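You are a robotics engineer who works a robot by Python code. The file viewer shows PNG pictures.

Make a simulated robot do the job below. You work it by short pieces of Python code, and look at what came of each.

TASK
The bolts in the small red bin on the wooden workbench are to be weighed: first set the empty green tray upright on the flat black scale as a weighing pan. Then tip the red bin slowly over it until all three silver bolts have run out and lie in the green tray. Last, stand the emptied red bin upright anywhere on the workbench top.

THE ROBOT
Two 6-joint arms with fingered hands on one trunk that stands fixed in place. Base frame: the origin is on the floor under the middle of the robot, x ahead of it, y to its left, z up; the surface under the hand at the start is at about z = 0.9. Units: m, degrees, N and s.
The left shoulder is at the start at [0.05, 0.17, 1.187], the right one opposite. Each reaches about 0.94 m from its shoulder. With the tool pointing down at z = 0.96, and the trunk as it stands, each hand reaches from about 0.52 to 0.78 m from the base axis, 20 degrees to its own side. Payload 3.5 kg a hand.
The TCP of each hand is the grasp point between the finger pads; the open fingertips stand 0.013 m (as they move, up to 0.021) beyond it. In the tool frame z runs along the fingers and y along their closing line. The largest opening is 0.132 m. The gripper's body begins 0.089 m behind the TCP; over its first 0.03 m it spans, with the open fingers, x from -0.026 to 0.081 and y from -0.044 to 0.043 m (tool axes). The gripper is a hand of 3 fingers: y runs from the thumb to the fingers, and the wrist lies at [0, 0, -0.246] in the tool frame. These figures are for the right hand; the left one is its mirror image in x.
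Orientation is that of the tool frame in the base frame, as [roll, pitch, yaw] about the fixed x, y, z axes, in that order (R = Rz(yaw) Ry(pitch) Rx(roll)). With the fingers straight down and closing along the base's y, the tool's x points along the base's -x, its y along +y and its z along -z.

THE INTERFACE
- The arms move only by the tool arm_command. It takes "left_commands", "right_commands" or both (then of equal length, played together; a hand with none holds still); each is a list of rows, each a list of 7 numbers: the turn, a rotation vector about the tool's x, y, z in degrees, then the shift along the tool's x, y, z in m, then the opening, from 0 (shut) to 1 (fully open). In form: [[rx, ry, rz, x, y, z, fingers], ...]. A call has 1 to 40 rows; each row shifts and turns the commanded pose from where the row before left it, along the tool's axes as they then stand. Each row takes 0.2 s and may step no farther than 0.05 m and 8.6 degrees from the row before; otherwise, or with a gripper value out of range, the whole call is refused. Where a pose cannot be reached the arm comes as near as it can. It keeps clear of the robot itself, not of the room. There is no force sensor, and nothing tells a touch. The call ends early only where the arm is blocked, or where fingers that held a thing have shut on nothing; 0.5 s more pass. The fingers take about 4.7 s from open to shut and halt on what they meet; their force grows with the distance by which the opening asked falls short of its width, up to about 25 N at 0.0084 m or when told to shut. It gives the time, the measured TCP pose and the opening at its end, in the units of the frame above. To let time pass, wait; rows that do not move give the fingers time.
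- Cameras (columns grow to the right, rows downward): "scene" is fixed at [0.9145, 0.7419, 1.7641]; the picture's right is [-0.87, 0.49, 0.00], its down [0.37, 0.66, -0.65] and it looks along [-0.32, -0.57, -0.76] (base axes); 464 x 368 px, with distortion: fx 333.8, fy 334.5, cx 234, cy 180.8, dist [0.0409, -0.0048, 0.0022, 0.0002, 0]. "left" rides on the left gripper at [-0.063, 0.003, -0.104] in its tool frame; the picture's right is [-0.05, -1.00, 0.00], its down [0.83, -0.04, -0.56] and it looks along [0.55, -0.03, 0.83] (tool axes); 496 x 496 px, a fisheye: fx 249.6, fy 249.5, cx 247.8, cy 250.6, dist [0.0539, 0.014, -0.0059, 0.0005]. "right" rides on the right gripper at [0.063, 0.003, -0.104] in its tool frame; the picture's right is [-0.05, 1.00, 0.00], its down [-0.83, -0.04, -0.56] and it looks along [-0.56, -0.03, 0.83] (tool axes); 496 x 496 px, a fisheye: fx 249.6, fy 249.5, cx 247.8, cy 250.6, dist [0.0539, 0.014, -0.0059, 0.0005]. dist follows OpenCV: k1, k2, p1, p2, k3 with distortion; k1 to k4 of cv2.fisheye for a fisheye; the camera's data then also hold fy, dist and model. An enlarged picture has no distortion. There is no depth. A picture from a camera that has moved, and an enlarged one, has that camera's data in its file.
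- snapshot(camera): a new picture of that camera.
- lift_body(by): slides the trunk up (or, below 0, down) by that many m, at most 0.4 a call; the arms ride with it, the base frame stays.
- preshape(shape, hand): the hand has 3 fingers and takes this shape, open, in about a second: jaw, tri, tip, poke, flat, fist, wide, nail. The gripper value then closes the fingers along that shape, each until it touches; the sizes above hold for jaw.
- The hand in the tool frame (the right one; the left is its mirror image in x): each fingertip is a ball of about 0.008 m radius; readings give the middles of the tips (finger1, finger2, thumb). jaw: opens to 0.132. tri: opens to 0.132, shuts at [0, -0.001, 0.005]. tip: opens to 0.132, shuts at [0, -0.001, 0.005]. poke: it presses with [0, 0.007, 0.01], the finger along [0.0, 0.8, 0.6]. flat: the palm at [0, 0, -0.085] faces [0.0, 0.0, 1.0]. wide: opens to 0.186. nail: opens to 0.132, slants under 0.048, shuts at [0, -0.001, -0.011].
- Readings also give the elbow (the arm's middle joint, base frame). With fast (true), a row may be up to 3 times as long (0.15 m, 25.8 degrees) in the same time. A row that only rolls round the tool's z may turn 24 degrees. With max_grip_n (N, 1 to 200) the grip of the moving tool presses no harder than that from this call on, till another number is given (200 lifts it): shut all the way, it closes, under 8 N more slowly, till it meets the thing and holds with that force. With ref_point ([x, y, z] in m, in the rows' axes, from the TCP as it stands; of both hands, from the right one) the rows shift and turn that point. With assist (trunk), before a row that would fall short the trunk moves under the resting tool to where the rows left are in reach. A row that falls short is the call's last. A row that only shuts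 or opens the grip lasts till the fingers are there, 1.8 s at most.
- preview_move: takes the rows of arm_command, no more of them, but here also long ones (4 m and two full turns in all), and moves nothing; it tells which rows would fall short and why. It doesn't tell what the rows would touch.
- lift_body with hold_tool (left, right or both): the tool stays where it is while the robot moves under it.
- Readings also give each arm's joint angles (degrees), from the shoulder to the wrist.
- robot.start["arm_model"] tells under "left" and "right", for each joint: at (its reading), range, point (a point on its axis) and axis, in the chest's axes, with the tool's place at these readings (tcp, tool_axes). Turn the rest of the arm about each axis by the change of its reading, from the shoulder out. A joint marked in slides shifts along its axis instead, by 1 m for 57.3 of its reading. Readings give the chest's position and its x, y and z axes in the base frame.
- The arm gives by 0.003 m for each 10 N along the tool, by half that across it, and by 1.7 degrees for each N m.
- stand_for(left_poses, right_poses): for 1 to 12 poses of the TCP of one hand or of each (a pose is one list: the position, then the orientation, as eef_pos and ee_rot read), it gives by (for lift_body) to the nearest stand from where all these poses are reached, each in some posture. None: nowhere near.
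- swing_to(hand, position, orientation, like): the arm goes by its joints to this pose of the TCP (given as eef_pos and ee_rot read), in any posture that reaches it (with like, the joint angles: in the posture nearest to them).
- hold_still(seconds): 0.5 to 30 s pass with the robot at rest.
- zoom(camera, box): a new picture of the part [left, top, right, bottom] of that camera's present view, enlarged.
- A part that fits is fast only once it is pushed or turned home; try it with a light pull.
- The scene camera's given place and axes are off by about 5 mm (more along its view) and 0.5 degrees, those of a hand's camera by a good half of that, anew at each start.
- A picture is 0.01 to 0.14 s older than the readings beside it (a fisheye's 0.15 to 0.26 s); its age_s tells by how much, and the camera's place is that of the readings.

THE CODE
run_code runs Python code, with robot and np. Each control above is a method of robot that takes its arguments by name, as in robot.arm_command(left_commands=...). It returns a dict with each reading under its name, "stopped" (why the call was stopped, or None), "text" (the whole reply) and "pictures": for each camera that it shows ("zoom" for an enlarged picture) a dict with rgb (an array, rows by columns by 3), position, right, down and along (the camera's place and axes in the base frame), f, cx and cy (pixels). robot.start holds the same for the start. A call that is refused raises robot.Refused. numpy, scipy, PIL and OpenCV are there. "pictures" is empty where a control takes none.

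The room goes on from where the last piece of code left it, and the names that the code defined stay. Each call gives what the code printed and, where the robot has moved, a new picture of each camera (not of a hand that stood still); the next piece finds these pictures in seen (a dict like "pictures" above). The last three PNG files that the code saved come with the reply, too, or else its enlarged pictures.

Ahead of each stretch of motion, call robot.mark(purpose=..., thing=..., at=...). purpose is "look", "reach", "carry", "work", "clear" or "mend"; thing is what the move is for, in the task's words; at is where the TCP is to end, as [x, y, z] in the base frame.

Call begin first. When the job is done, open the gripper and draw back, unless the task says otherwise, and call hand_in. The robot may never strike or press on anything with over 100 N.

Request:
begin()

```text
The code runs in /workdir/runs/start0.
time: 0.0
left_eef_pos: [0.5496, 0.4084, 1.1861]
left_ee_rot: [-180.0, 0.0, 179.9]
left_gripper_width: 0.1318
left_shape: jaw
left_fingertips: [[-0.0126, 0.0741, 0.0047], [0.0112, 0.0736, 0.0048], [-0.0002, -0.0753, 0.0044]]
left_joint angles: [25.6, 114.2, 0.0, 10.6, 0.0, -114.1, 64.4]
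left_elbow: [0.466, 0.3724, 1.3933]
right_eef_pos: [0.5682, -0.1811, 1.1852]
right_ee_rot: [-180.0, 0.3, 179.8]
right_gripper_width: 0.1319
right_shape: jaw
right_fingertips: [[0.0116, 0.0738, 0.0045], [-0.0122, 0.0738, 0.005], [-0.0009, -0.0748, 0.0038]]
right_joint angles: [1.2, 115.6, 0.0, 8.6, 0.0, -115.2, -91.2]
right_elbow: [0.4768, -0.1808, 1.3867]
trunk travel left (down, up): [-0.672, 0.038]
chest position: [0.0017, 0.0015, 1.1869]
chest axes: [[1.0, -0.0004, -0.0009], [0.0004, 1.0, -0.0003], [0.0009, 0.0003, 1.0]]
at 0 s; pictures: scene, right, left
```

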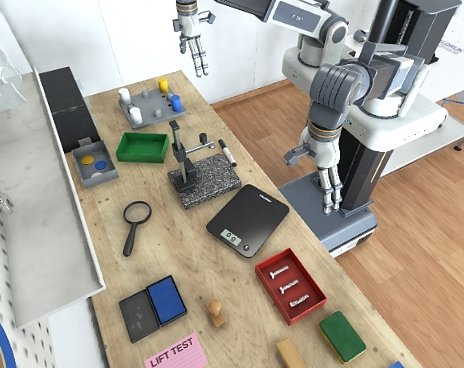

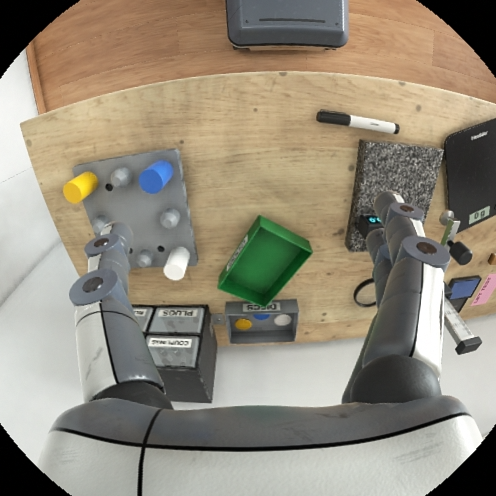

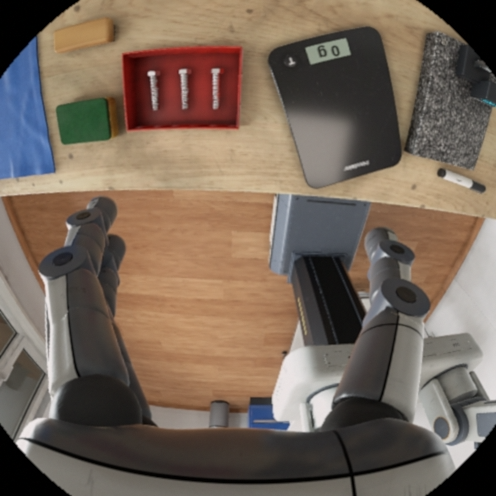

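```python
import numpy as np, cv2, json
from PIL import Image
print(robot.start.keys())
print(json.dumps(robot.start['arm_model'], default=lambda o: np.asarray(o).tolist()))
for k,p in robot.start['pictures'].items():
    print(k,{a:(b if a!='rgb' else b.shape) for a,b in p.items()})
P0=robot.start['pictures']
z1=robot.zoom(camera='scene',box=[100,110,200,185])['pictures']['zoom']
z2=robot.zoom(camera='scene',box=[190,170,340,330])['pictures']['zoom']
z3=robot.zoom(camera='scene',box=[150,100,260,220])['pictures']['zoom']
for i,z in enumerate([z1,z2,z3]):
    print({a:(b if a!='rgb' else b.shape) for a,b in z.items()})
    Image.fromarray(z['rgb']).save(f'z{i}.png')
```

```text
dict_keys(['stopped', 'text', 'time', 'left_eef_pos', 'left_ee_rot', 'left_gripper_width', 'left_shape', 'left_fingertips', 'left_joint angles', 'left_elbow', 'right_eef_pos', 'right_ee_rot', 'right_gripper_width', 'right_shape', 'right_fingertips', 'right_joint angles', 'right_elbow', 'trunk travel left (down, up)', 'chest position', 'chest axes', 'pictures', 'arm_model'])
{"left": {"at": [25.61, 114.16, 0.0, 10.56, -0.02, -114.12, 64.35], "range": [[-107.0, 107.0], [38.0, 138.0], [0.0, 0.0], [0.0, 16.0], [-164.0, 164.0], [-115.0, 115.0], [-172.0, 172.0]], "point": [[0.049, 0.1697, -0.1292], [0.0489, 0.1697, 0.0008], [0.2956, 0.288, 0.1239], [0.4636, 0.3685, 0.2077], [0.4636, 0.3685, 0.2077], [0.5459, 0.408, 0.2487], [0.5459, 0.408, 0.1837]], "axis": [[-0.0009, -0.0003, 1.0], [0.4323, -0.9017, 0.0001], [0.0, 0.0, 0.0], [0.8224, 0.3943, 0.4102], [-0.8224, -0.3943, -0.4102], [0.4325, -0.9017, -0.0002], [-0.0014, -0.0009, 1.0]], "slides": [false, false, false, true, false, false, false], "tcp": [0.5462, 0.4082, 0.0024], "tool_axes": [[-1.0, 0.0004, -0.0014], [0.0004, 1.0, 0.0009], [0.0014, 0.0009,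 -1.0]]}, "right": {"at": [1.2, 115.56, 0.0, 8.61, 0.01, -115.17, -91.15], "range": [[-107.0, 107.0], [38.0, 138.0], [0.0, 0.0], [0.0, 16.0], [-164.0, 164.0], [-115.0, 115.0], [-172.0, 172.0]], "point": [[0.049, -0.1703, -0.1293], [0.0489, -0.1703, 0.0007], [0.3194, -0.1761, 0.1304], [0.4729, -0.1793, 0.204], [0.4729, -0.1793, 0.204], [0.563, -0.1812, 0.2473], [0.5635, -0.1812, 0.1823]], "axis": [[0.0009, 0.0003, -1.0], [-0.021, -0.9998, -0.0003], [0.0, 0.0, 0.0], [0.9015, -0.0191, 0.4323], [0.9015, -0.0191, 0.4323], [-0.0209, -0.9998, -0.0005], [0.0078, 0.0003, -1.0]], "slides": [false, false, false, true, false, false, false], "tcp": [0.565, -0.1811, 0.0009], "tool_axes": [[-1.0, 0.0008, -0.0078], [0.0008, 1.0, 0.0003], [0.0078, 0.0003, -1.0]]}}
scene {'position': array([0.9145, 0.7419, 1.7641]), 'right': array([-0.8731,  0.4876,  0.    ]), 'down': array([ 0.3713,  0.6649, -0.6481]), 'along': array([-0.316 , -0.5659, -0.7615]), 'f': 333.8, 'cx': 234.0, 'cy': 180.8, 'fy': 334.5, 'dist': array([ 0.0409, -0.0048,  0.0022,  0.0002,  0.    ]), 'model': 'radial', 'age_s': 0.028, 'rgb': (368, 464, 3)}
right {'position': array([ 0.5027, -0.1776,  1.2903]), 'right': array([ 0.0531,  0.9986, -0.    ]), 'down': array([ 0.827 , -0.0439,  0.5606]), 'along': array([ 0.5598, -0.0298, -0.8281]), 'f': 249.6, 'cx': 247.8, 'cy': 250.6, 'fy': 249.5, 'dist': array([ 0.0539,  0.014 , -0.0059,  0.0005]), 'model': 'fisheye', 'age_s': 0.247, 'rgb': (496, 496, 3)}
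left {'position': array([0.6114, 0.4122, 1.2912]), 'right': array([ 5.150e-02, -9.987e-01,  7.000e-04]), 'down': array([-0.8299, -0.0425,  0.5562]), 'along': array([-0.5555, -0.0292, -0.831 ]), 'f': 249.6, 'cx': 247.8, 'cy': 250.6, 'fy': 249.5, 'dist': array([ 0.0539,  0.014 , -0.0059,  0.0005]), 'model': 'fisheye', 'age_s': 0.24, 'rgb': (496, 496, 3)}
{'position': array([0.9145, 0.7419, 1.7641]), 'right': array([-0.8731,  0.4876,  0.    ]), 'down': array([ 0.3713,  0.6649, -0.6481]), 'along': array([-0.316 , -0.5659, -0.7615]), 'f': 1561.2, 'cx': 622.7, 'cy': 342.2, 'age_s': 0.028, 'rgb': (374, 464, 3)}
{'position': array([0.9145, 0.7419, 1.7641]), 'right': array([-0.8731,  0.4876,  0.    ]), 'down': array([ 0.3713,  0.6649, -0.6481]), 'along': array([-0.316 , -0.5659, -0.7615]), 'f': 789.3, 'cx': 159.1, 'cy': 25.4, 'age_s': 0.028, 'rgb': (374, 464, 3)}
{'position': array([0.9145, 0.7419, 1.7641]), 'right': array([-0.8731,  0.4876,  0.    ]), 'down': array([ 0.3713,  0.6649, -0.6481]), 'along': array([-0.316 , -0.5659, -0.7615]), 'f': 1043.4, 'cx': 322.3, 'cy': 251.6, 'age_s': 0.028, 'rgb': (374, 464, 3)}
at 0 s; pictures: z0.png, z1.png, z2.png
```

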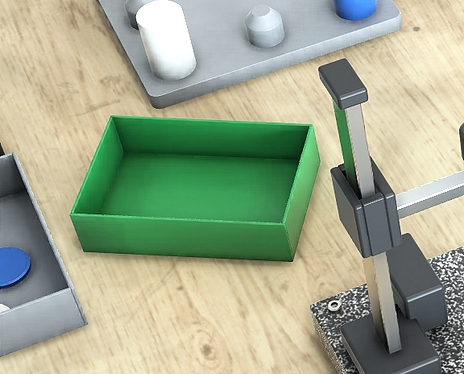

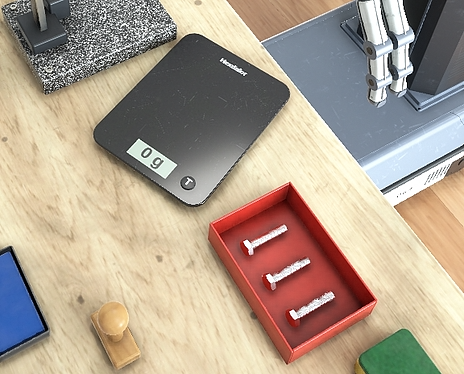

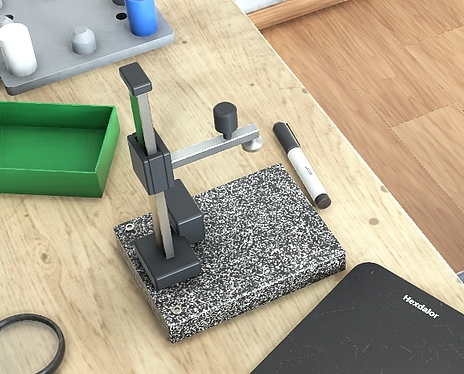

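```python
zr1=robot.zoom(camera='right',box=[205,200,325,320])['pictures']['zoom']
zl1=robot.zoom(camera='left',box=[110,20,255,160])['pictures']['zoom']
zl2=robot.zoom(camera='left',box=[250,15,425,195])['pictures']['zoom']
for i,z in enumerate([zr1,zl1,zl2]):
    print({a:(b if a!='rgb' else b.shape) for a,b in z.items()})
    Image.fromarray(z['rgb']).resize((992,992),Image.BICUBIC).save(f'h{i}.png')
```

```text
{'position': array([ 0.5027, -0.1776,  1.2903]), 'right': array([ 0.0531,  0.9986, -0.    ]), 'down': array([ 0.827 , -0.0439,  0.5606]), 'along': array([ 0.5598, -0.0298, -0.8281]), 'f': 985.7, 'cx': 174.6, 'cy': 207.8, 'age_s': 0.247, 'rgb': (496, 496, 3)}
{'position': array([0.6114, 0.4122, 1.2912]), 'right': array([ 5.150e-02, -9.987e-01,  7.000e-04]), 'down': array([-0.8299, -0.0425,  0.5562]), 'along': array([-0.5555, -0.0292, -0.831 ]), 'f': 498.5, 'cx': 442.6, 'cy': 683.8, 'age_s': 0.24, 'rgb': (496, 496, 3)}
{'position': array([0.6114, 0.4122, 1.2912]), 'right': array([ 5.150e-02, -9.987e-01,  7.000e-04]), 'down': array([-0.8299, -0.0425,  0.5562]), 'along': array([-0.5555, -0.0292, -0.831 ]), 'f': 371.1, 'cx': 28.2, 'cy': 579.6, 'age_s': 0.24, 'rgb': (496, 496, 3)}
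at 0 s; pictures: h0.png, h1.png, h2.png
```

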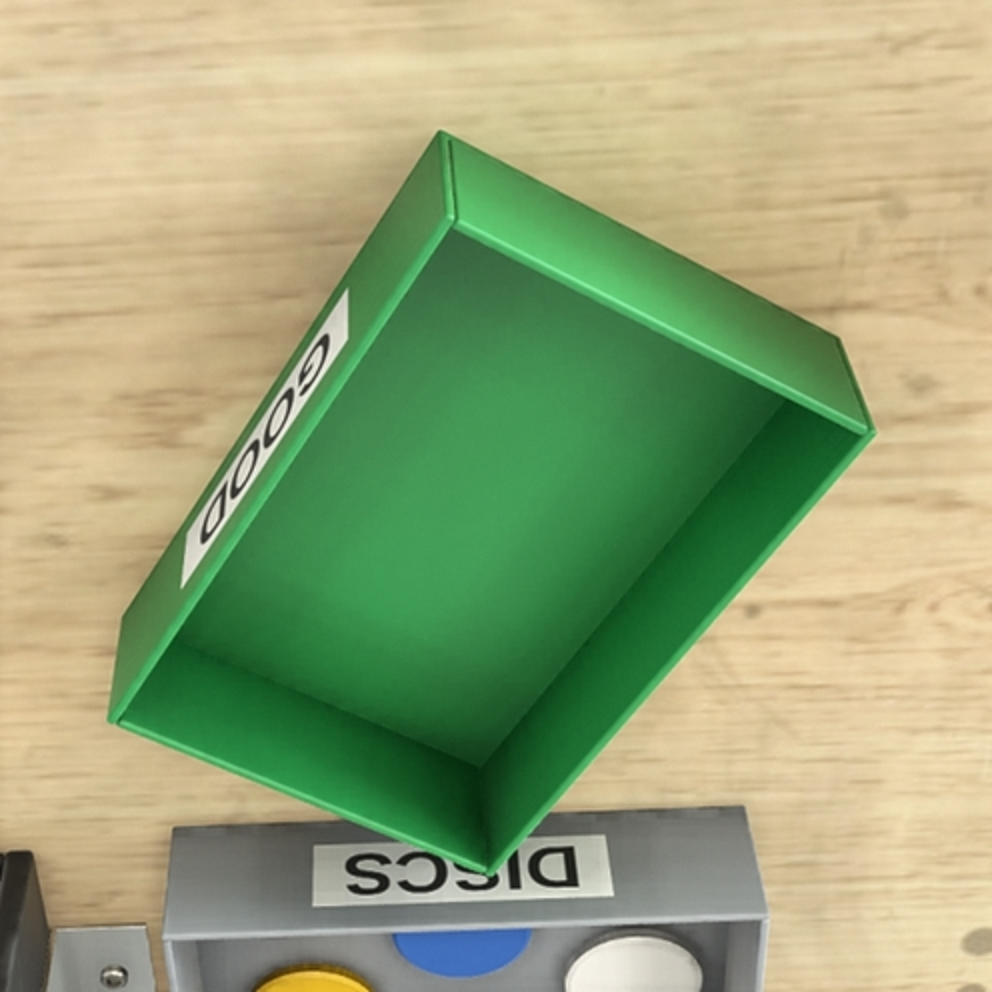

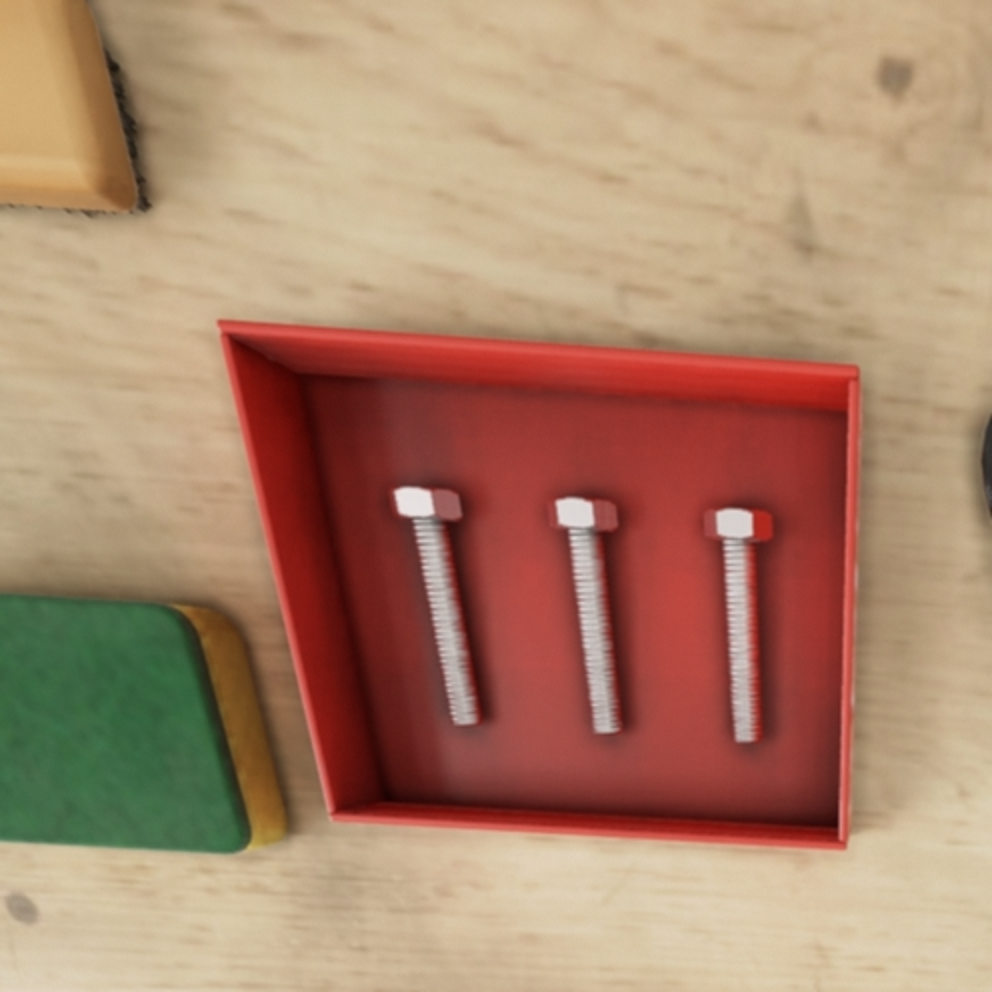

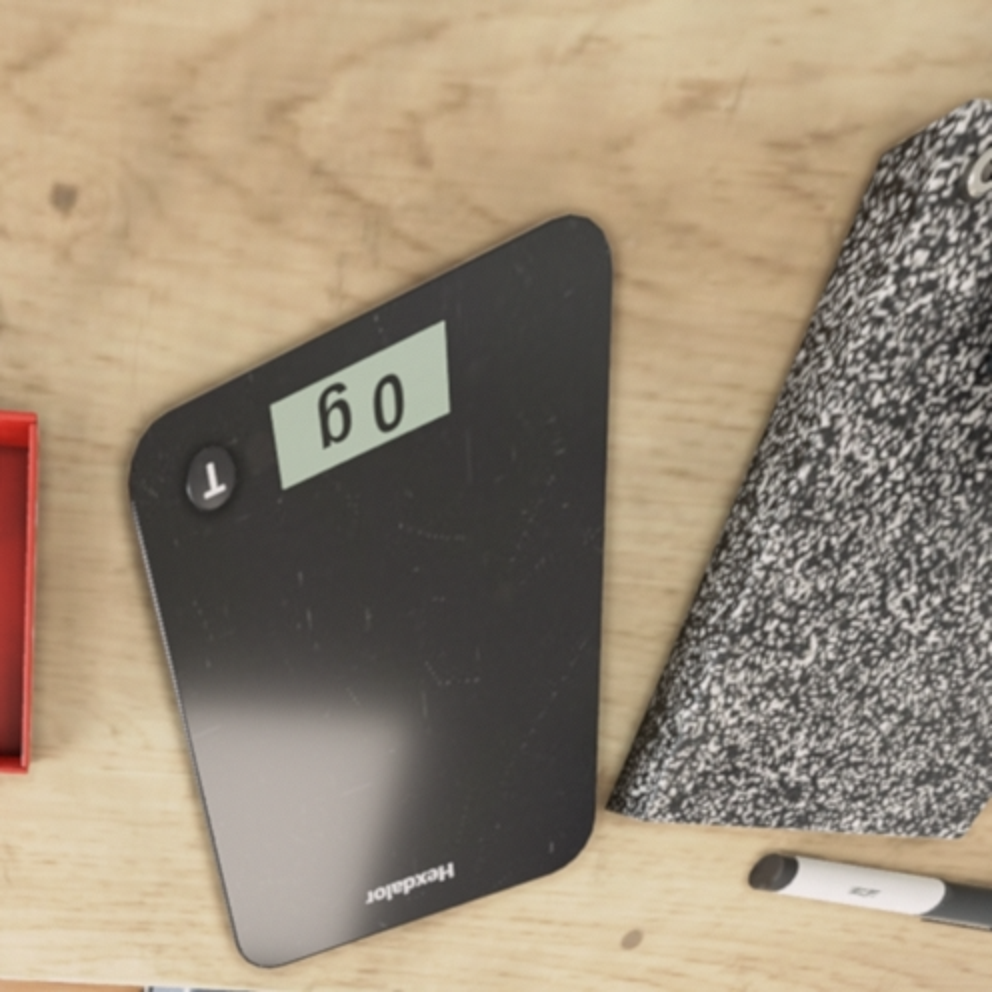

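```python
from scipy.spatial.transform import Rotation as Rot
def ray(p,u,v):
    fx=p['f']; fy=p.get('fy',fx)
    K=np.array([[fx,0,p['cx']],[0,fy,p['cy']],[0,0,1]],float)
    pt=np.array([[[u,v]]],float)
    if p.get('model')=='fisheye':
        x,y=cv2.fisheye.undistortPoints(pt,K,np.array(p['dist'],float))[0,0]
    elif p.get('model')=='radial':
        x,y=cv2.undistortPoints(pt,K,np.array(p['dist'],float))[0,0]
    else:
        x,y=(u-p['cx'])/fx,(v-p['cy'])/fy
    d=x*np.array(p['right'])+y*np.array(p['down'])+np.array(p['along'])
    return np.array(p['position'],float),d/np.linalg.norm(d)
def proj(p,X):
    X=np.atleast_2d(X).astype(float)-np.array(p['position'])
    c=np.stack([X@p['right'],X@p['down'],X@p['along']],1)
    fx=p['f']; fy=p.get('fy',fx)
    K=np.array([[fx,0,p['cx']],[0,fy,p['cy']],[0,0,1]],float)
    if p.get('model')=='fisheye':
        r=np.hypot(c[:,0],c[:,1]); th=np.arctan2(r,c[:,2]); k=p['dist']
        td=th*(1+k[0]*th**2+k[1]*th**4+k[2]*th**6+k[3]*th**8)
        return np.stack([fx*td*c[:,0]/r+p['cx'],fy*td*c[:,1]/r+p['cy']],1)
    d=np.array(p['dist'],float) if p.get('model')=='radial' else np.zeros(5)
    return cv2.projectPoints(c,np.zeros(3),np.zeros(3),K,d)[0][:,0]
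def onz(p,u,v,z):
    o,d=ray(p,u,v); return o+d*(z-o[2])/d[2]
def tri(*obs):
    A=np.zeros((3,3));b=np.zeros(3);rs=[]
    for p,u,v in obs:
        o,d=ray(p,u,v);M=np.eye(3)-np.outer(d,d);A+=M;b+=M@o;rs.append((o,M))
    X=np.linalg.solve(A,b)
    return X,[round(float(np.linalg.norm(M@(X-o))),4) for o,M in rs]
np.set_printoptions(precision=4,suppress=True)
h=lambda u,v:((u+.5)/2-.5,(v+.5)/2-.5)
print('tray')
# scene z1: rim corners: (110,116) (314,124) (286,224) (70,214); right: near (452,221), (876,433), (490,877), (109,720)
for s,r in [((314,124),(452,221)),((286,224),(876,433)),((70,214),(490,877)),((110,116),(109,720)),((293,261),(838,336)),((320,163),(442,130))]:
    print(tri((z1,*s),(zr1,*h(*r))))
print('bin')
for s,r in [((209,224),(859,366)),((290,182),(847,849)),((377,301),(329,820)),((291,352),(218,320))]:
    print(tri((z2,*s),(zl1,*h(*r))))
print('scale')
for s,r in [((188,183),(211,478)),((126,151),(445,320)),((138,139),(450,412)),((177,165),(282,490)),((165,178),(270,404))]:
    print(tri((z2,*s),(zl2,*h(*r))))
for i,z in enumerate([z1,z2,z3]):
    Image.fromarray(z['rgb']).resize((464*2,374*2),Image.BICUBIC).save(f'z{i}.png')
```

```text
tray
(array([ 0.6813, -0.1667,  0.9586]), [0.0019, 0.0019])
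(array([ 0.7384, -0.0802,  0.9538]), [0.0017, 0.0017])
(array([ 0.8707, -0.1636,  0.9535]), [0.0018, 0.0018])
(array([ 0.8127, -0.2508,  0.9555]), [0.0025, 0.0025])
(array([ 0.7393, -0.0802,  0.9148]), [0.0014, 0.0014])
(array([ 0.6824, -0.1672,  0.9177]), [0.0016, 0.0016])
bin
(array([0.6754, 0.4228, 0.9651]), [0.0016, 0.0016])
(array([0.5719, 0.4239, 0.9683]), [0.0042, 0.0042])
(array([0.5695, 0.5774, 0.956 ]), [0.0046, 0.0046])
(array([0.6755, 0.5759, 0.9567]), [0.0033, 0.0033])
scale
(array([0.6657, 0.3632, 0.9532]), [0.0008, 0.0008])
(array([0.7074, 0.2935, 0.9532]), [0.0022, 0.0022])
(array([0.687 , 0.2851, 0.9527]), [0.0017, 0.0017])
(array([0.6645, 0.3376, 0.9535]), [0.0002, 0.0002])
(array([0.6852, 0.3459, 0.9536]), [0.0004, 0.0004])
at 0 s; pictures: z0.png, z1.png, z2.png
```

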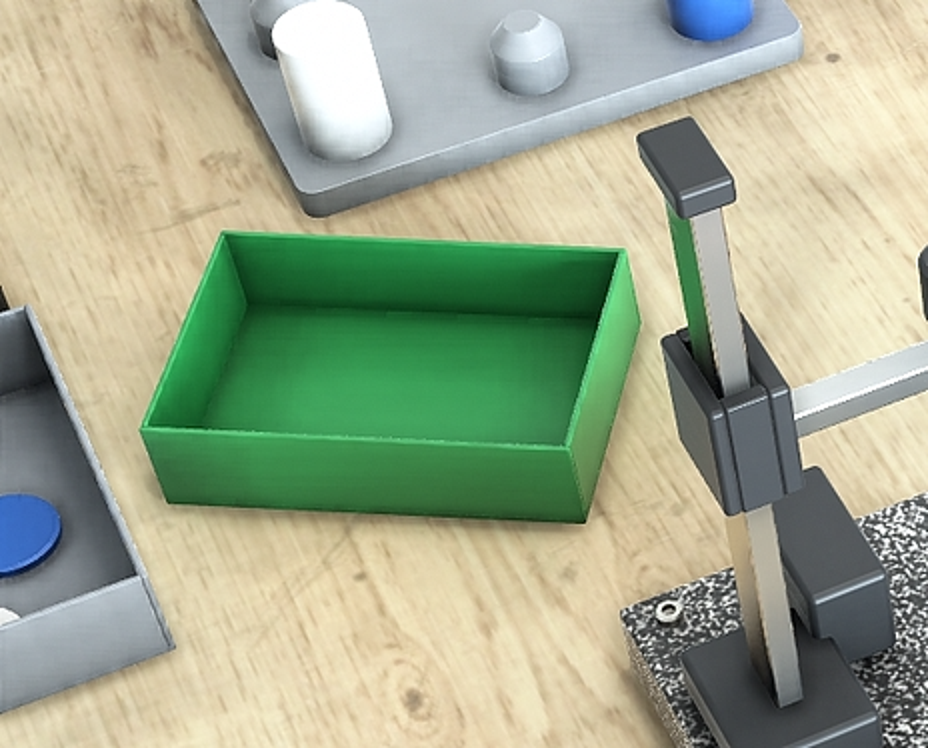

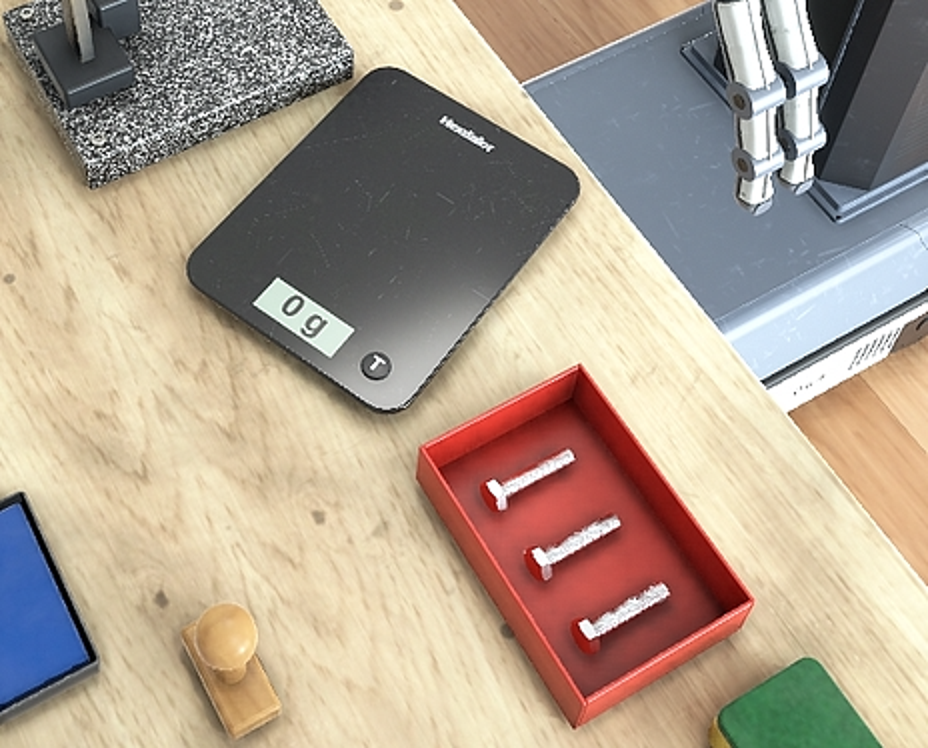

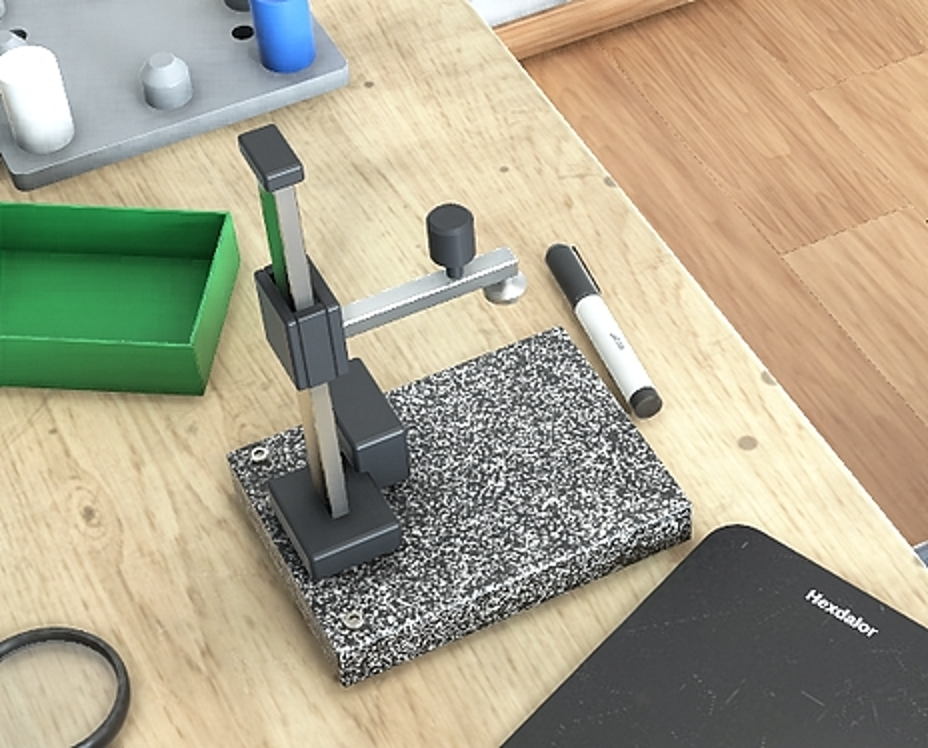

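```python
zr2=robot.zoom(camera='right',box=[300,80,496,276])['pictures']['zoom']
zr3=robot.zoom(camera='right',box=[400,190,496,370])['pictures']['zoom']
zl3=robot.zoom(camera='left',box=[370,70,496,220])['pictures']['zoom']
for i,z in enumerate([zr2,zr3,zl3]):
    print({a:(b if a!='rgb' else b.shape) for a,b in z.items()})
    Image.fromarray(z['rgb']).resize((992,992),Image.BICUBIC).save(f'h{i}.png')
```

```text
{'position': array([ 0.5027, -0.1776,  1.2903]), 'right': array([ 0.0531,  0.9986, -0.    ]), 'down': array([ 0.827 , -0.0439,  0.5606]), 'along': array([ 0.5598, -0.0298, -0.8281]), 'f': 334.5, 'cx': -71.3, 'cy': 419.1, 'age_s': 0.247, 'rgb': (496, 496, 3)}
{'position': array([ 0.5027, -0.1776,  1.2903]), 'right': array([ 0.0531,  0.9986, -0.    ]), 'down': array([ 0.827 , -0.0439,  0.5606]), 'along': array([ 0.5598, -0.0298, -0.8281]), 'f': 462.2, 'cx': -260.2, 'cy': 158.9, 'age_s': 0.247, 'rgb': (496, 496, 3)}
{'position': array([0.6114, 0.4122, 1.2912]), 'right': array([ 0.0515, -0.9987,  0.0007]), 'down': array([-0.8299, -0.0425,  0.5562]), 'along': array([-0.5555, -0.0292, -0.831 ]), 'f': 246.5, 'cx': -32.7, 'cy': 528.3, 'age_s': 0.24, 'rgb': (496, 496, 3)}
at 0 s; pictures: h0.png, h1.png, h2.png
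```

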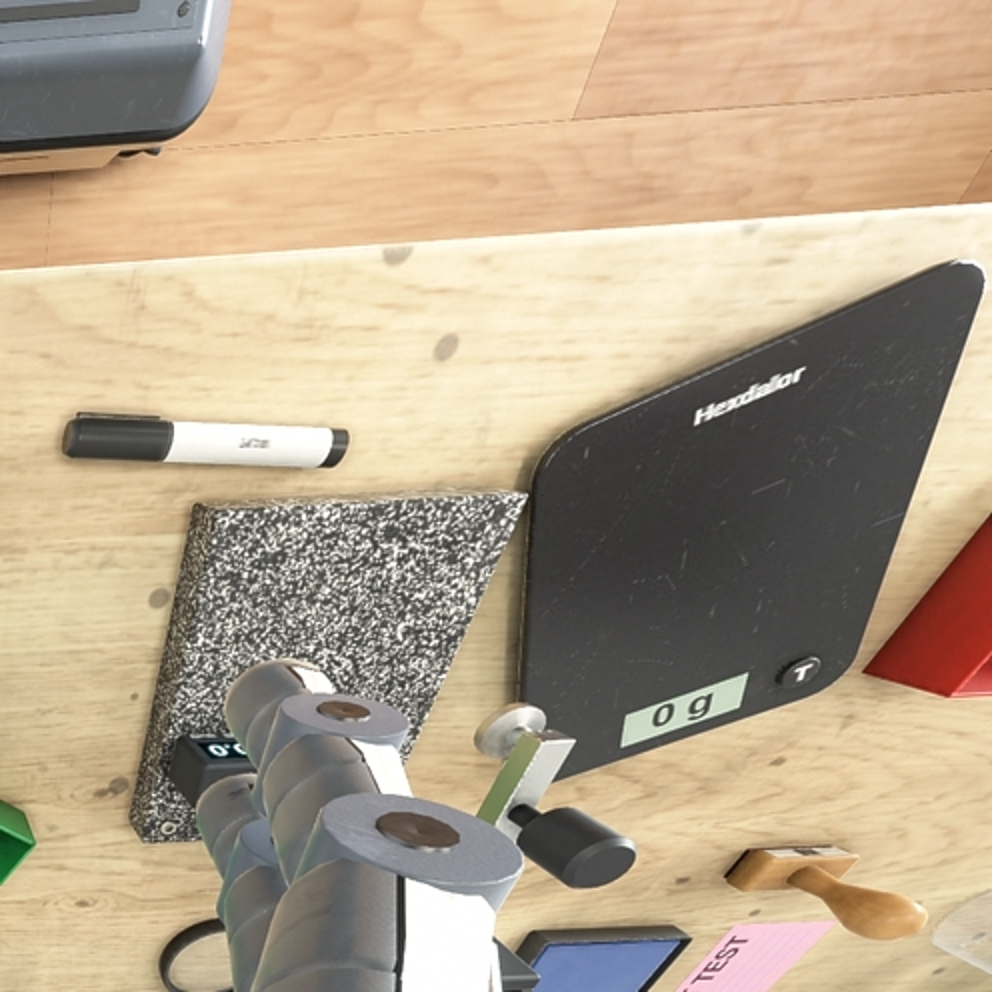

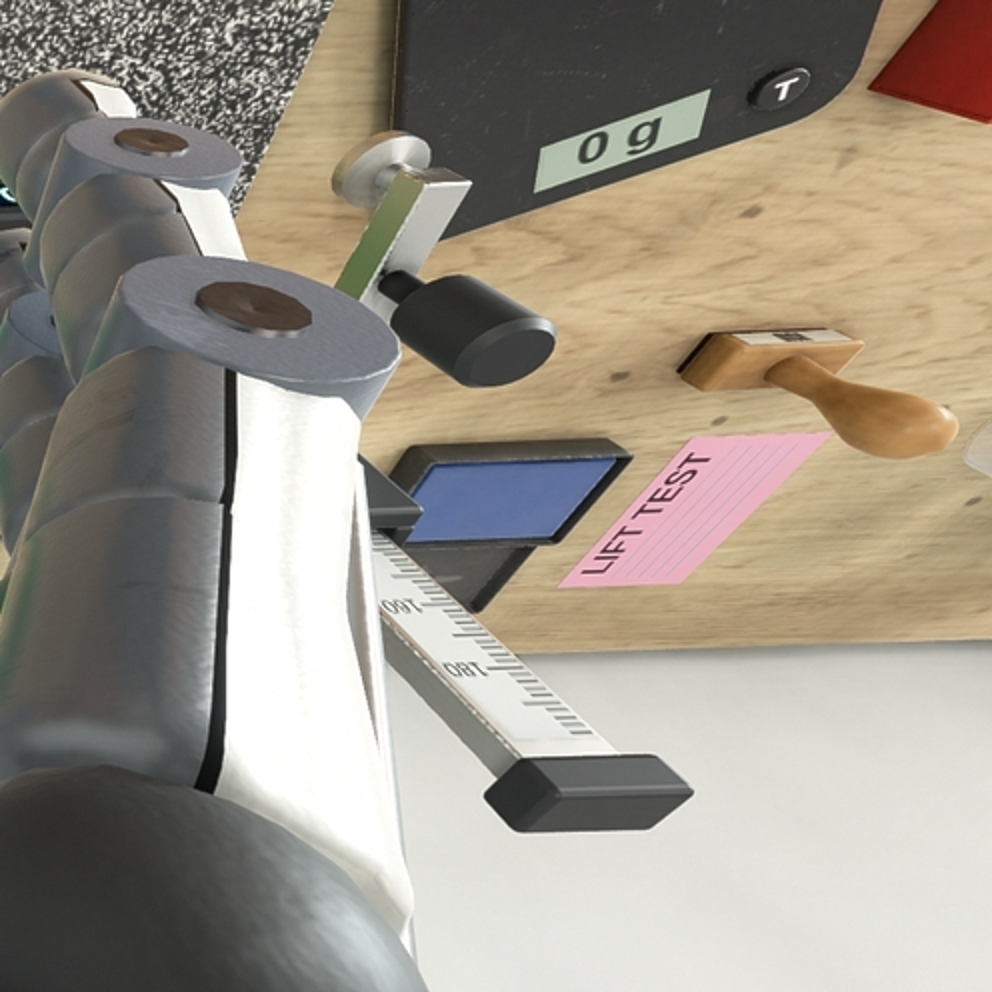

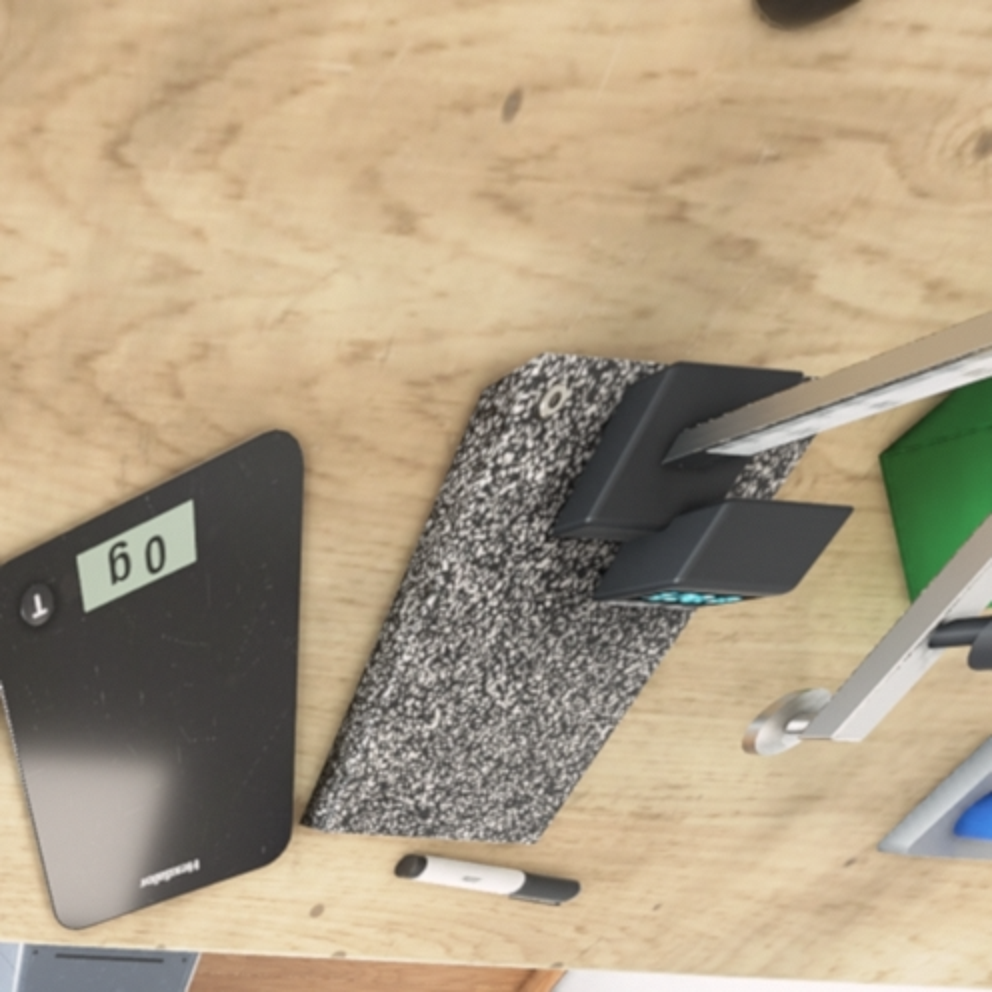

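```python
from scipy.optimize import least_squares
cam={'s':[z1,z2,z3],'r':[zr1,zr2,zr3],'l':[zl1,zl2,zl3]}
def cid(p):
    for k,v in cam.items():
        if any(p is q for q in v): return k
pts={
'K1':('t',[(z3,748,443),(zr2,446,347),(zl2,631,939)]),
'K2':('t',[(z2,319,517),(zl1,895,75),(zr3,750,213)]),
'K3':('t',[(z2,161,599),(zr3,621,376)]),
'D1':('s',[(z2,252,302),(zl2,445,320),(zr3,533,193)]),
'D2':('s',[(z2,277,278),(zl2,450,412),(zr3,541,148)]),
'D3':('s',[(z2,355,330),(zl2,282,490),(zr3,710,89)]),
'D4':('s',[(z2,331,357),(zl2,270,404),(zr3,700,139)]),
'T':(None,[(z2,376,362),(zl2,211,479),(zr3,786,88)]),
'G1':('r',[(z1,626,248),(zr1,452,221)]),
'G2':('r',[(z1,571,448),(zr1,876,433)]),
'G3':('r',[(z1,141,428),(zr1,490,877)]),
'G4':('r',[(z1,222,232),(zr1,109,720)]),
'G2b':('t',[(z1,585,522),(zr1,838,336),(zl3,880,457)]),
'G1b':('t',[(z1,640,324),(zr1,442,130)]),
'R1':('r',[(z2,419,446),(zl1,859,366)]),
'R2':('r',[(z2,580,364),(zl1,847,849)]),
'R3':('r',[(z2,755,602),(zl1,329,820)]),
'R4':('r',[(z2,583,704),(zl1,218,320)]),
'R1b':('t',[(z2,417,476),(zr3,868,90)]),
'P1':(None,[(z3,691,503),(zr2,528,492)]),
'W':(None,[(z3,353,619),(zl3,555,399)]),
'A':(None,[(z3,517,262),(zr3,471,182),(zl3,833,738)]),
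}
names=list(pts)
def corr(p,c):
    q=dict(p);R=Rot.from_rotvec(c[3:]).as_matrix()
    q['position']=np.array(p['position'])+c[:3]
    for k in('right','down','along'): q[k]=R@np.array(p[k])
    return q
X0=np.array([tri(*[(p,*h(u,v)) for p,u,v in pts[n][1]])[0] for n in names])
def res(x):
    C={'s':x[0:6],'r':x[6:12],'l':x[12:18]};Z={'t':x[18],'s':x[19],'r':x[20]};X=x[21:].reshape(-1,3);r=[]
    for k,s in(('s',1),('r',.6),('l',.6)):
        r+=list(C[k][:3]/(0.004*s))+list(C[k][3:]/np.radians(.4*s))
    for n,Xi in zip(names,X):
        g,obs=pts[n]
        if g:r.append((Xi[2]-Z[g])/0.0003)
        for p,u,v in obs:
            o,d=ray(corr(p,C[cid(p)]),*h(u,v));w=Xi-o
            r+=list((w-d*(w@d))/0.0006)
    return np.array(r)
s=least_squares(res,np.r_[np.zeros(18),.91,.94,.95,X0.ravel()])
print(s.cost,s.x[:18].reshape(3,6),s.x[18:21])
cov=np.linalg.inv(s.jac.T@s.jac);print(np.sqrt(np.diag(cov))[18:24])
PT=dict(zip(names,s.x[21:].reshape(-1,3)))
for n,a in zip(names,X0):print(n,PT[n],a)
CS,CR,CL=s.x[:18].reshape(3,6)
print('gauge top',tri((corr(z3,CS),*h(270,150)),(corr(zr3,CR),*h(606,811))))
print('knob',tri((corr(z3,CS),*h(450,218)),(corr(zr3,CR),*h(512,358))))
zs=s.x[19]
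for uv in [(605,195),(120,440),(243,975),(595,862)]: print(onz(corr(zl2,CL),*h(*uv),zs))
for a,b in ['12','23','34','41']:
    for k in 'GR':
        d=PT[k+b]-PT[k+a];print(k,a,b,np.linalg.norm(d),np.degrees(np.arctan2(d[1],d[0])))
```

```text
17.28860862407066 [[ 0.0045  0.0014 -0.0036  0.0078 -0.0048  0.0065]
 [-0.0002  0.0004  0.0019 -0.0003 -0.0003 -0.0001]
 [-0.0014 -0.001  -0.0006  0.0016  0.0037 -0.0006]] [0.8998 0.9183 0.9395]
[0.0027 0.0026 0.0025 0.0019 0.0018 0.0027]
K1 [0.5024 0.1019 0.8997] [0.4993 0.0989 0.905 ]
K2 [0.7396 0.4159 0.8997] [0.7353 0.4115 0.9061]
K3 [0.838  0.4159 0.8998] [0.8295 0.4063 0.9048]
D1 [0.7129 0.2831 0.9183] [0.7087 0.2797 0.9246]
D2 [0.6909 0.2743 0.9182] [0.687  0.2708 0.9239]
D3 [0.667  0.3297 0.9182] [0.6635 0.3261 0.9236]
D4 [0.6894 0.3393 0.9184] [0.6855 0.3356 0.925 ]
T [0.6677 0.3568 0.921 ] [0.6641 0.3531 0.9269]
G1 [ 0.6938 -0.1669  0.9396] [ 0.6817 -0.1669  0.9586]
G2 [ 0.7511 -0.076   0.9395] [ 0.7387 -0.0804  0.9539]
G3 [ 0.8858 -0.1617  0.9395] [ 0.8705 -0.1636  0.9536]
G4 [ 0.8273 -0.2527  0.9393] [ 0.8123 -0.2507  0.9559]
G2b [ 0.7515 -0.0765  0.8999] [ 0.7455 -0.0772  0.9092]
G1b [ 0.6937 -0.1672  0.8998] [ 0.6821 -0.1673  0.9187]
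R1 [0.6786 0.4219 0.9395] [0.675  0.4227 0.9674]
R2 [0.5695 0.4223 0.9394] [0.5721 0.4238 0.9689]
R3 [0.5694 0.5824 0.9394] [0.5694 0.5773 0.9563]
R4 [0.6787 0.5816 0.9394] [0.6754 0.5759 0.957 ]
R1b [0.6784 0.4222 0.9   ] [0.6714 0.4134 0.9062]
P1 [0.5629 0.1453 0.9286] [0.5559 0.1379 0.9379]
W [0.7484 0.133  0.933 ] [0.7413 0.1486 0.9629]
A [0.6228 0.0771 1.071 ] [0.6186 0.0726 1.0751]
gauge top (array([0.7302, 0.0708, 1.1794]), [0.0003, 0.0003])
knob (array([0.6527, 0.0715, 1.1075]), [0.0002, 0.0002])
[0.7427 0.2416 0.9183]
[0.6774 0.392  0.9183]
[0.4793 0.3085 0.9183]
[0.543  0.1518 0.9183]
G 1 2 0.1074702457993764 57.77272215318252
R 1 2 0.10904151090291929 179.7933547572014
G 2 3 0.1596150848236401 -32.484186675626724
R 2 3 0.1601197976514902 90.04536165139817
G 3 4 0.10810360443422301 -122.69915739469457
R 3 4 0.10929867479622078 -0.4431243110910061
G 4 1 0.1587291107491112 147.28710722381422
R 4 1 0.15966775922565363 -90.04588359789808
at 0 s; pictures: none, as the robot has not moved
```

```python
za=robot.zoom(camera='scene',box=[270,115,370,220])['pictures']['zoom']
zb=robot.zoom(camera='scene',box=[155,0,240,82])['pictures']['zoom']
zc=robot.zoom(camera='scene',box=[270,30,440,190])['pictures']['zoom']
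for i,z in enumerate([za,zb,zc]):
    Image.fromarray(z['rgb']).resize((464*2,374*2),Image.BICUBIC).save(f'z{i}.png')
    print(z['f'])
```

```text
1191.5
1545.1
785.3
at 0 s; pictures: z0.png, z1.png, z2.png
```

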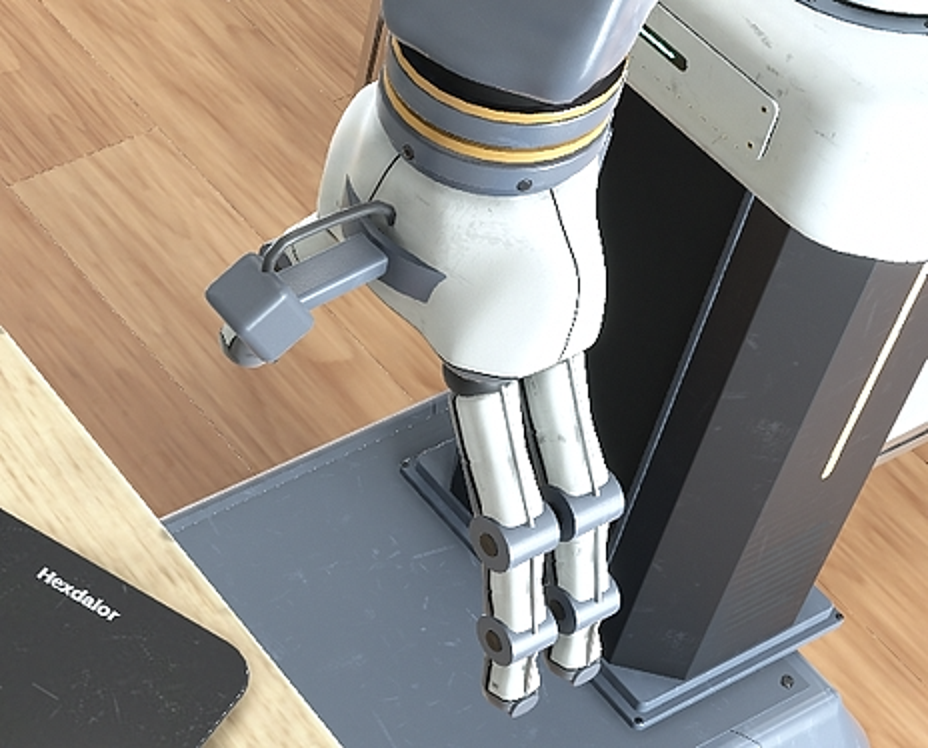

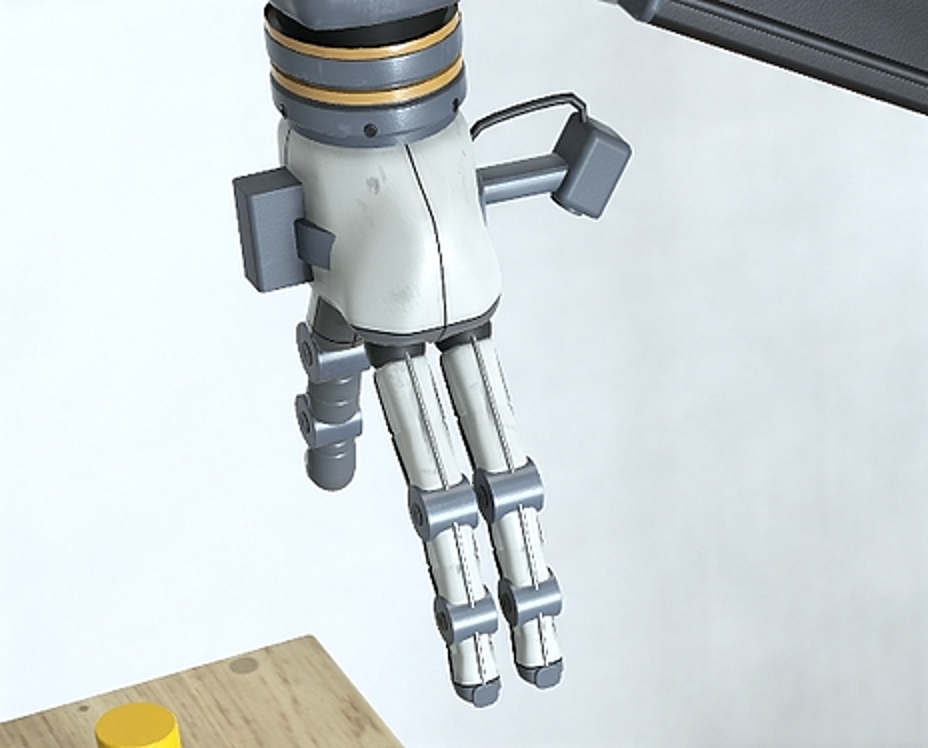

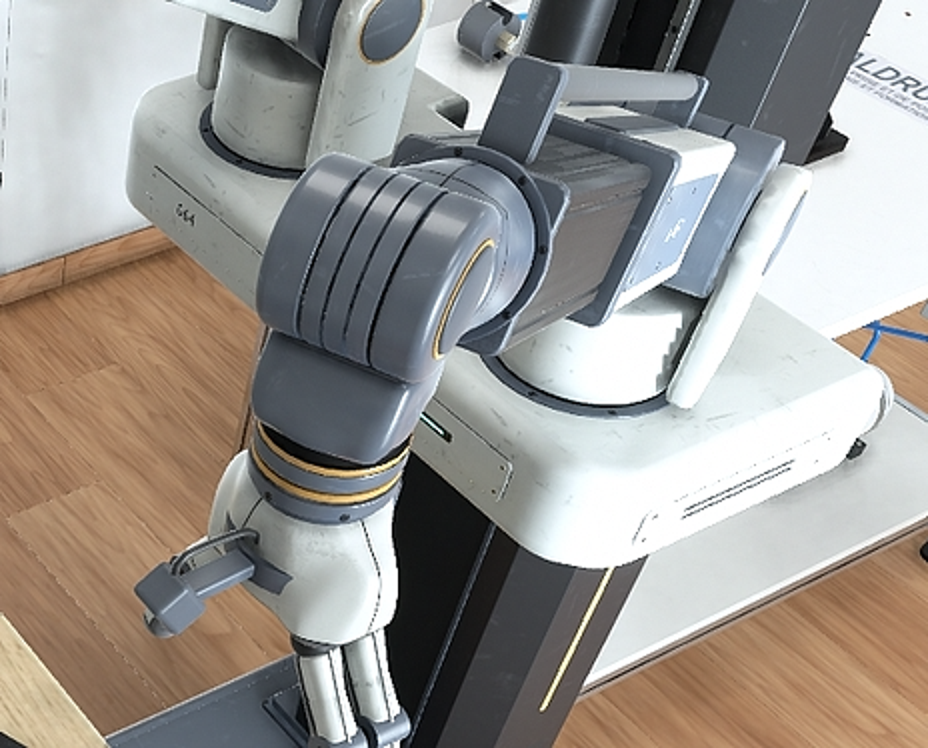

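```python
S=robot.start
def Rof(rpy): return Rot.from_euler('xyz',rpy,degrees=True).as_matrix()
def rpy(R): return Rot.from_matrix(R).as_euler('xyz',degrees=True)
def pose(st,hd): return np.array(st[hd+'_eef_pos'],float),Rof(st[hd+'_ee_rot'])
p,R=pose(S,'right')
for uv,xx in [((426,248),.023),((408,210),.0215),((92,285),.012),((102,242),.0105)]:
    o,d=ray(P0['right'],*uv);o=R.T@(o-p);d=R.T@d;print(o+d*(xx-o[0])/d[0])
def rot(ax,deg): 
    ax=np.array(ax,float);return Rot.from_rotvec(ax/np.linalg.norm(ax)*np.radians(deg)).as_matrix()
Rz=lambda a:rot([0,0,1],a);Rx=lambda a:rot([1,0,0],a);Ry=lambda a:rot([0,1,0],a)
DOWN=np.diag([-1.,1,-1])
AM=S['arm_model'];CH=np.array(S['chest position'])
def fk(hd,q,dz=0):
    m=AM[hd];p=np.array(m['tcp']);R=np.array(m['tool_axes']).T
    for j in range(6,-1,-1):
        if j==2:continue
        dq=q[j]-m['at'][j];a=np.array(m['axis'][j]);c=np.array(m['point'][j])
        if m['slides'][j]:p=p+a*dq/57.3
        else:
            Q=rot(a,dq);p=c+Q@(p-c);R=Q@R
    return p+CH+[0,0,dz],R
def ik(hd,p,R,q0=None,dz=0):
    q0=np.array(AM[hd]['at'] if q0 is None else q0,float)
    def f(q):
        a,B=fk(hd,q,dz);return np.r_[(a-p)*5,Rot.from_matrix(B@R.T).as_rotvec(),q[2]]
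    return least_squares(f,q0).x
Gc=np.mean([PT['G%d'%i] for i in range(1,5)],0);Rc=np.mean([PT['R%d'%i] for i in range(1,5)],0)
print(Gc,Rc)
np.set_printoptions(precision=3,suppress=True,linewidth=150)
for t in(10,15,20):
    Rg=Rz(-32.5)@Ry(-t)@DOWN
    print('tray',t,Rg[:,2],ik('right',np.r_[Gc[:2],.925],Rg))
    print('scale',ik('right',np.array([.592,.2655,.943]),Rz(23.5)@Ry(-t)@DOWN))
for a in(35,40):
    Rb=Rx(a)@Rz(-90)@DOWN
    q=ik('left',np.r_[Rc[:2],.924],Rb);print('bin',a,Rb.T.ravel(),q)
    for th,yaw in[(0,0),(0,23.5),(45,23.5),(90,23.5),(125,23.5),(135,23.5)]:
        Q=Rz(yaw)@Rx(-th);lip=np.array([.592,.2655,.96+.06*max(0,np.cos(np.radians(th)))])
        p=lip-Q@[0,.08,.016];q=ik('left',p,Q@Rb,q);print(th,yaw,p,'wrist',p-.246*(Q@Rb)[:,2],q)
```

```text
[ 0.023   0.0608 -0.0455]
[ 0.0215  0.0737 -0.0127]
[ 0.012  -0.0569 -0.0448]
[ 0.0105 -0.0711 -0.0111]
[ 0.7895 -0.1643  0.9395] [0.6241 0.502  0.9394]
tray 10 [ 0.146 -0.093 -0.985] [ -2.245  88.315  -0.     16.246  -5.779 -80.176 -54.679]
scale [-39.726  89.77   -0.     13.339  -2.801 -80.228 -73.53 ]
tray 15 [ 0.218 -0.139 -0.966] [ -3.243  87.885   0.     15.273  -8.984 -75.84  -52.983]
scale [-40.257  89.342   0.     12.188  -4.408 -75.05  -72.64 ]
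tray 20 [ 0.288 -0.184 -0.94 ] [ -4.267  87.281  -0.     14.342 -12.479 -71.498 -50.914]
scale [-40.809  88.718   0.     11.071  -6.205 -69.722 -71.514]
bin 35 [-0.     0.819  0.574  1.     0.     0.     0.     0.574 -0.819] [ 18.291  84.09    0.     10.724 -34.358 -74.771 -11.805]
0 0 [0.592 0.185 1.004] wrist [0.592 0.044 1.206] [-13.198  91.81   -0.      7.813 -34.407 -99.057   9.806]
0 23.5 [0.624 0.192 1.004] wrist [0.68  0.063 1.206] [  -9.788   91.566   -0.      12.557  -30.599 -109.74    27.397]
45 23.5 [0.619 0.203 1.048] wrist [0.602 0.242 1.29 ] [  7.369 100.393  -0.      8.329   9.699 -97.534  17.642]
90 23.5 [0.598 0.251 1.04 ] wrist [0.518 0.436 1.181] [ 29.528  89.253  -0.      6.711  54.794 -94.538  -4.041]
125 23.5 [0.579 0.296 1.035] wrist [0.481 0.521 1.035] [  39.162   74.519    0.       8.905   85.715 -105.08   -15.999]
135 23.5 [0.574 0.307 1.028] wrist [0.477 0.529 0.985] [  40.028   69.955   -0.       9.902   94.063 -108.818  -17.865]
bin 40 [-0.     0.766  0.643  1.     0.     0.     0.     0.643 -0.766] [ 16.741  82.804  -0.     10.516 -39.861 -73.8    -8.335]
0 0 [0.592 0.185 1.004] wrist [0.592 0.027 1.192] [-14.897  90.46   -0.      8.035 -39.063 -99.902  11.185]
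0 23.5 [0.624 0.192 1.004] wrist [0.687 0.047 1.192] [ -11.048   90.388    0.      13.089  -34.722 -111.734   27.532]
45 23.5 [0.619 0.203 1.048] wrist [0.611 0.223 1.293] [  5.283 100.555   0.      8.713   4.822 -99.011  19.03 ]
90 23.5 [0.598 0.251 1.04 ] wrist [0.523 0.424 1.198] [ 28.137  91.075  -0.      6.645  49.959 -94.279  -2.125]
125 23.5 [0.579 0.296 1.035] wrist [0.481 0.52  1.056] [  39.069   76.593   -0.       8.585   81.298 -103.884  -15.103]
135 23.5 [0.574 0.307 1.028] wrist [0.476 0.532 1.006] [  40.304   71.938   -0.       9.548   89.61  -107.503  -17.333]
at 0 s; pictures: none, as the robot has not moved
```

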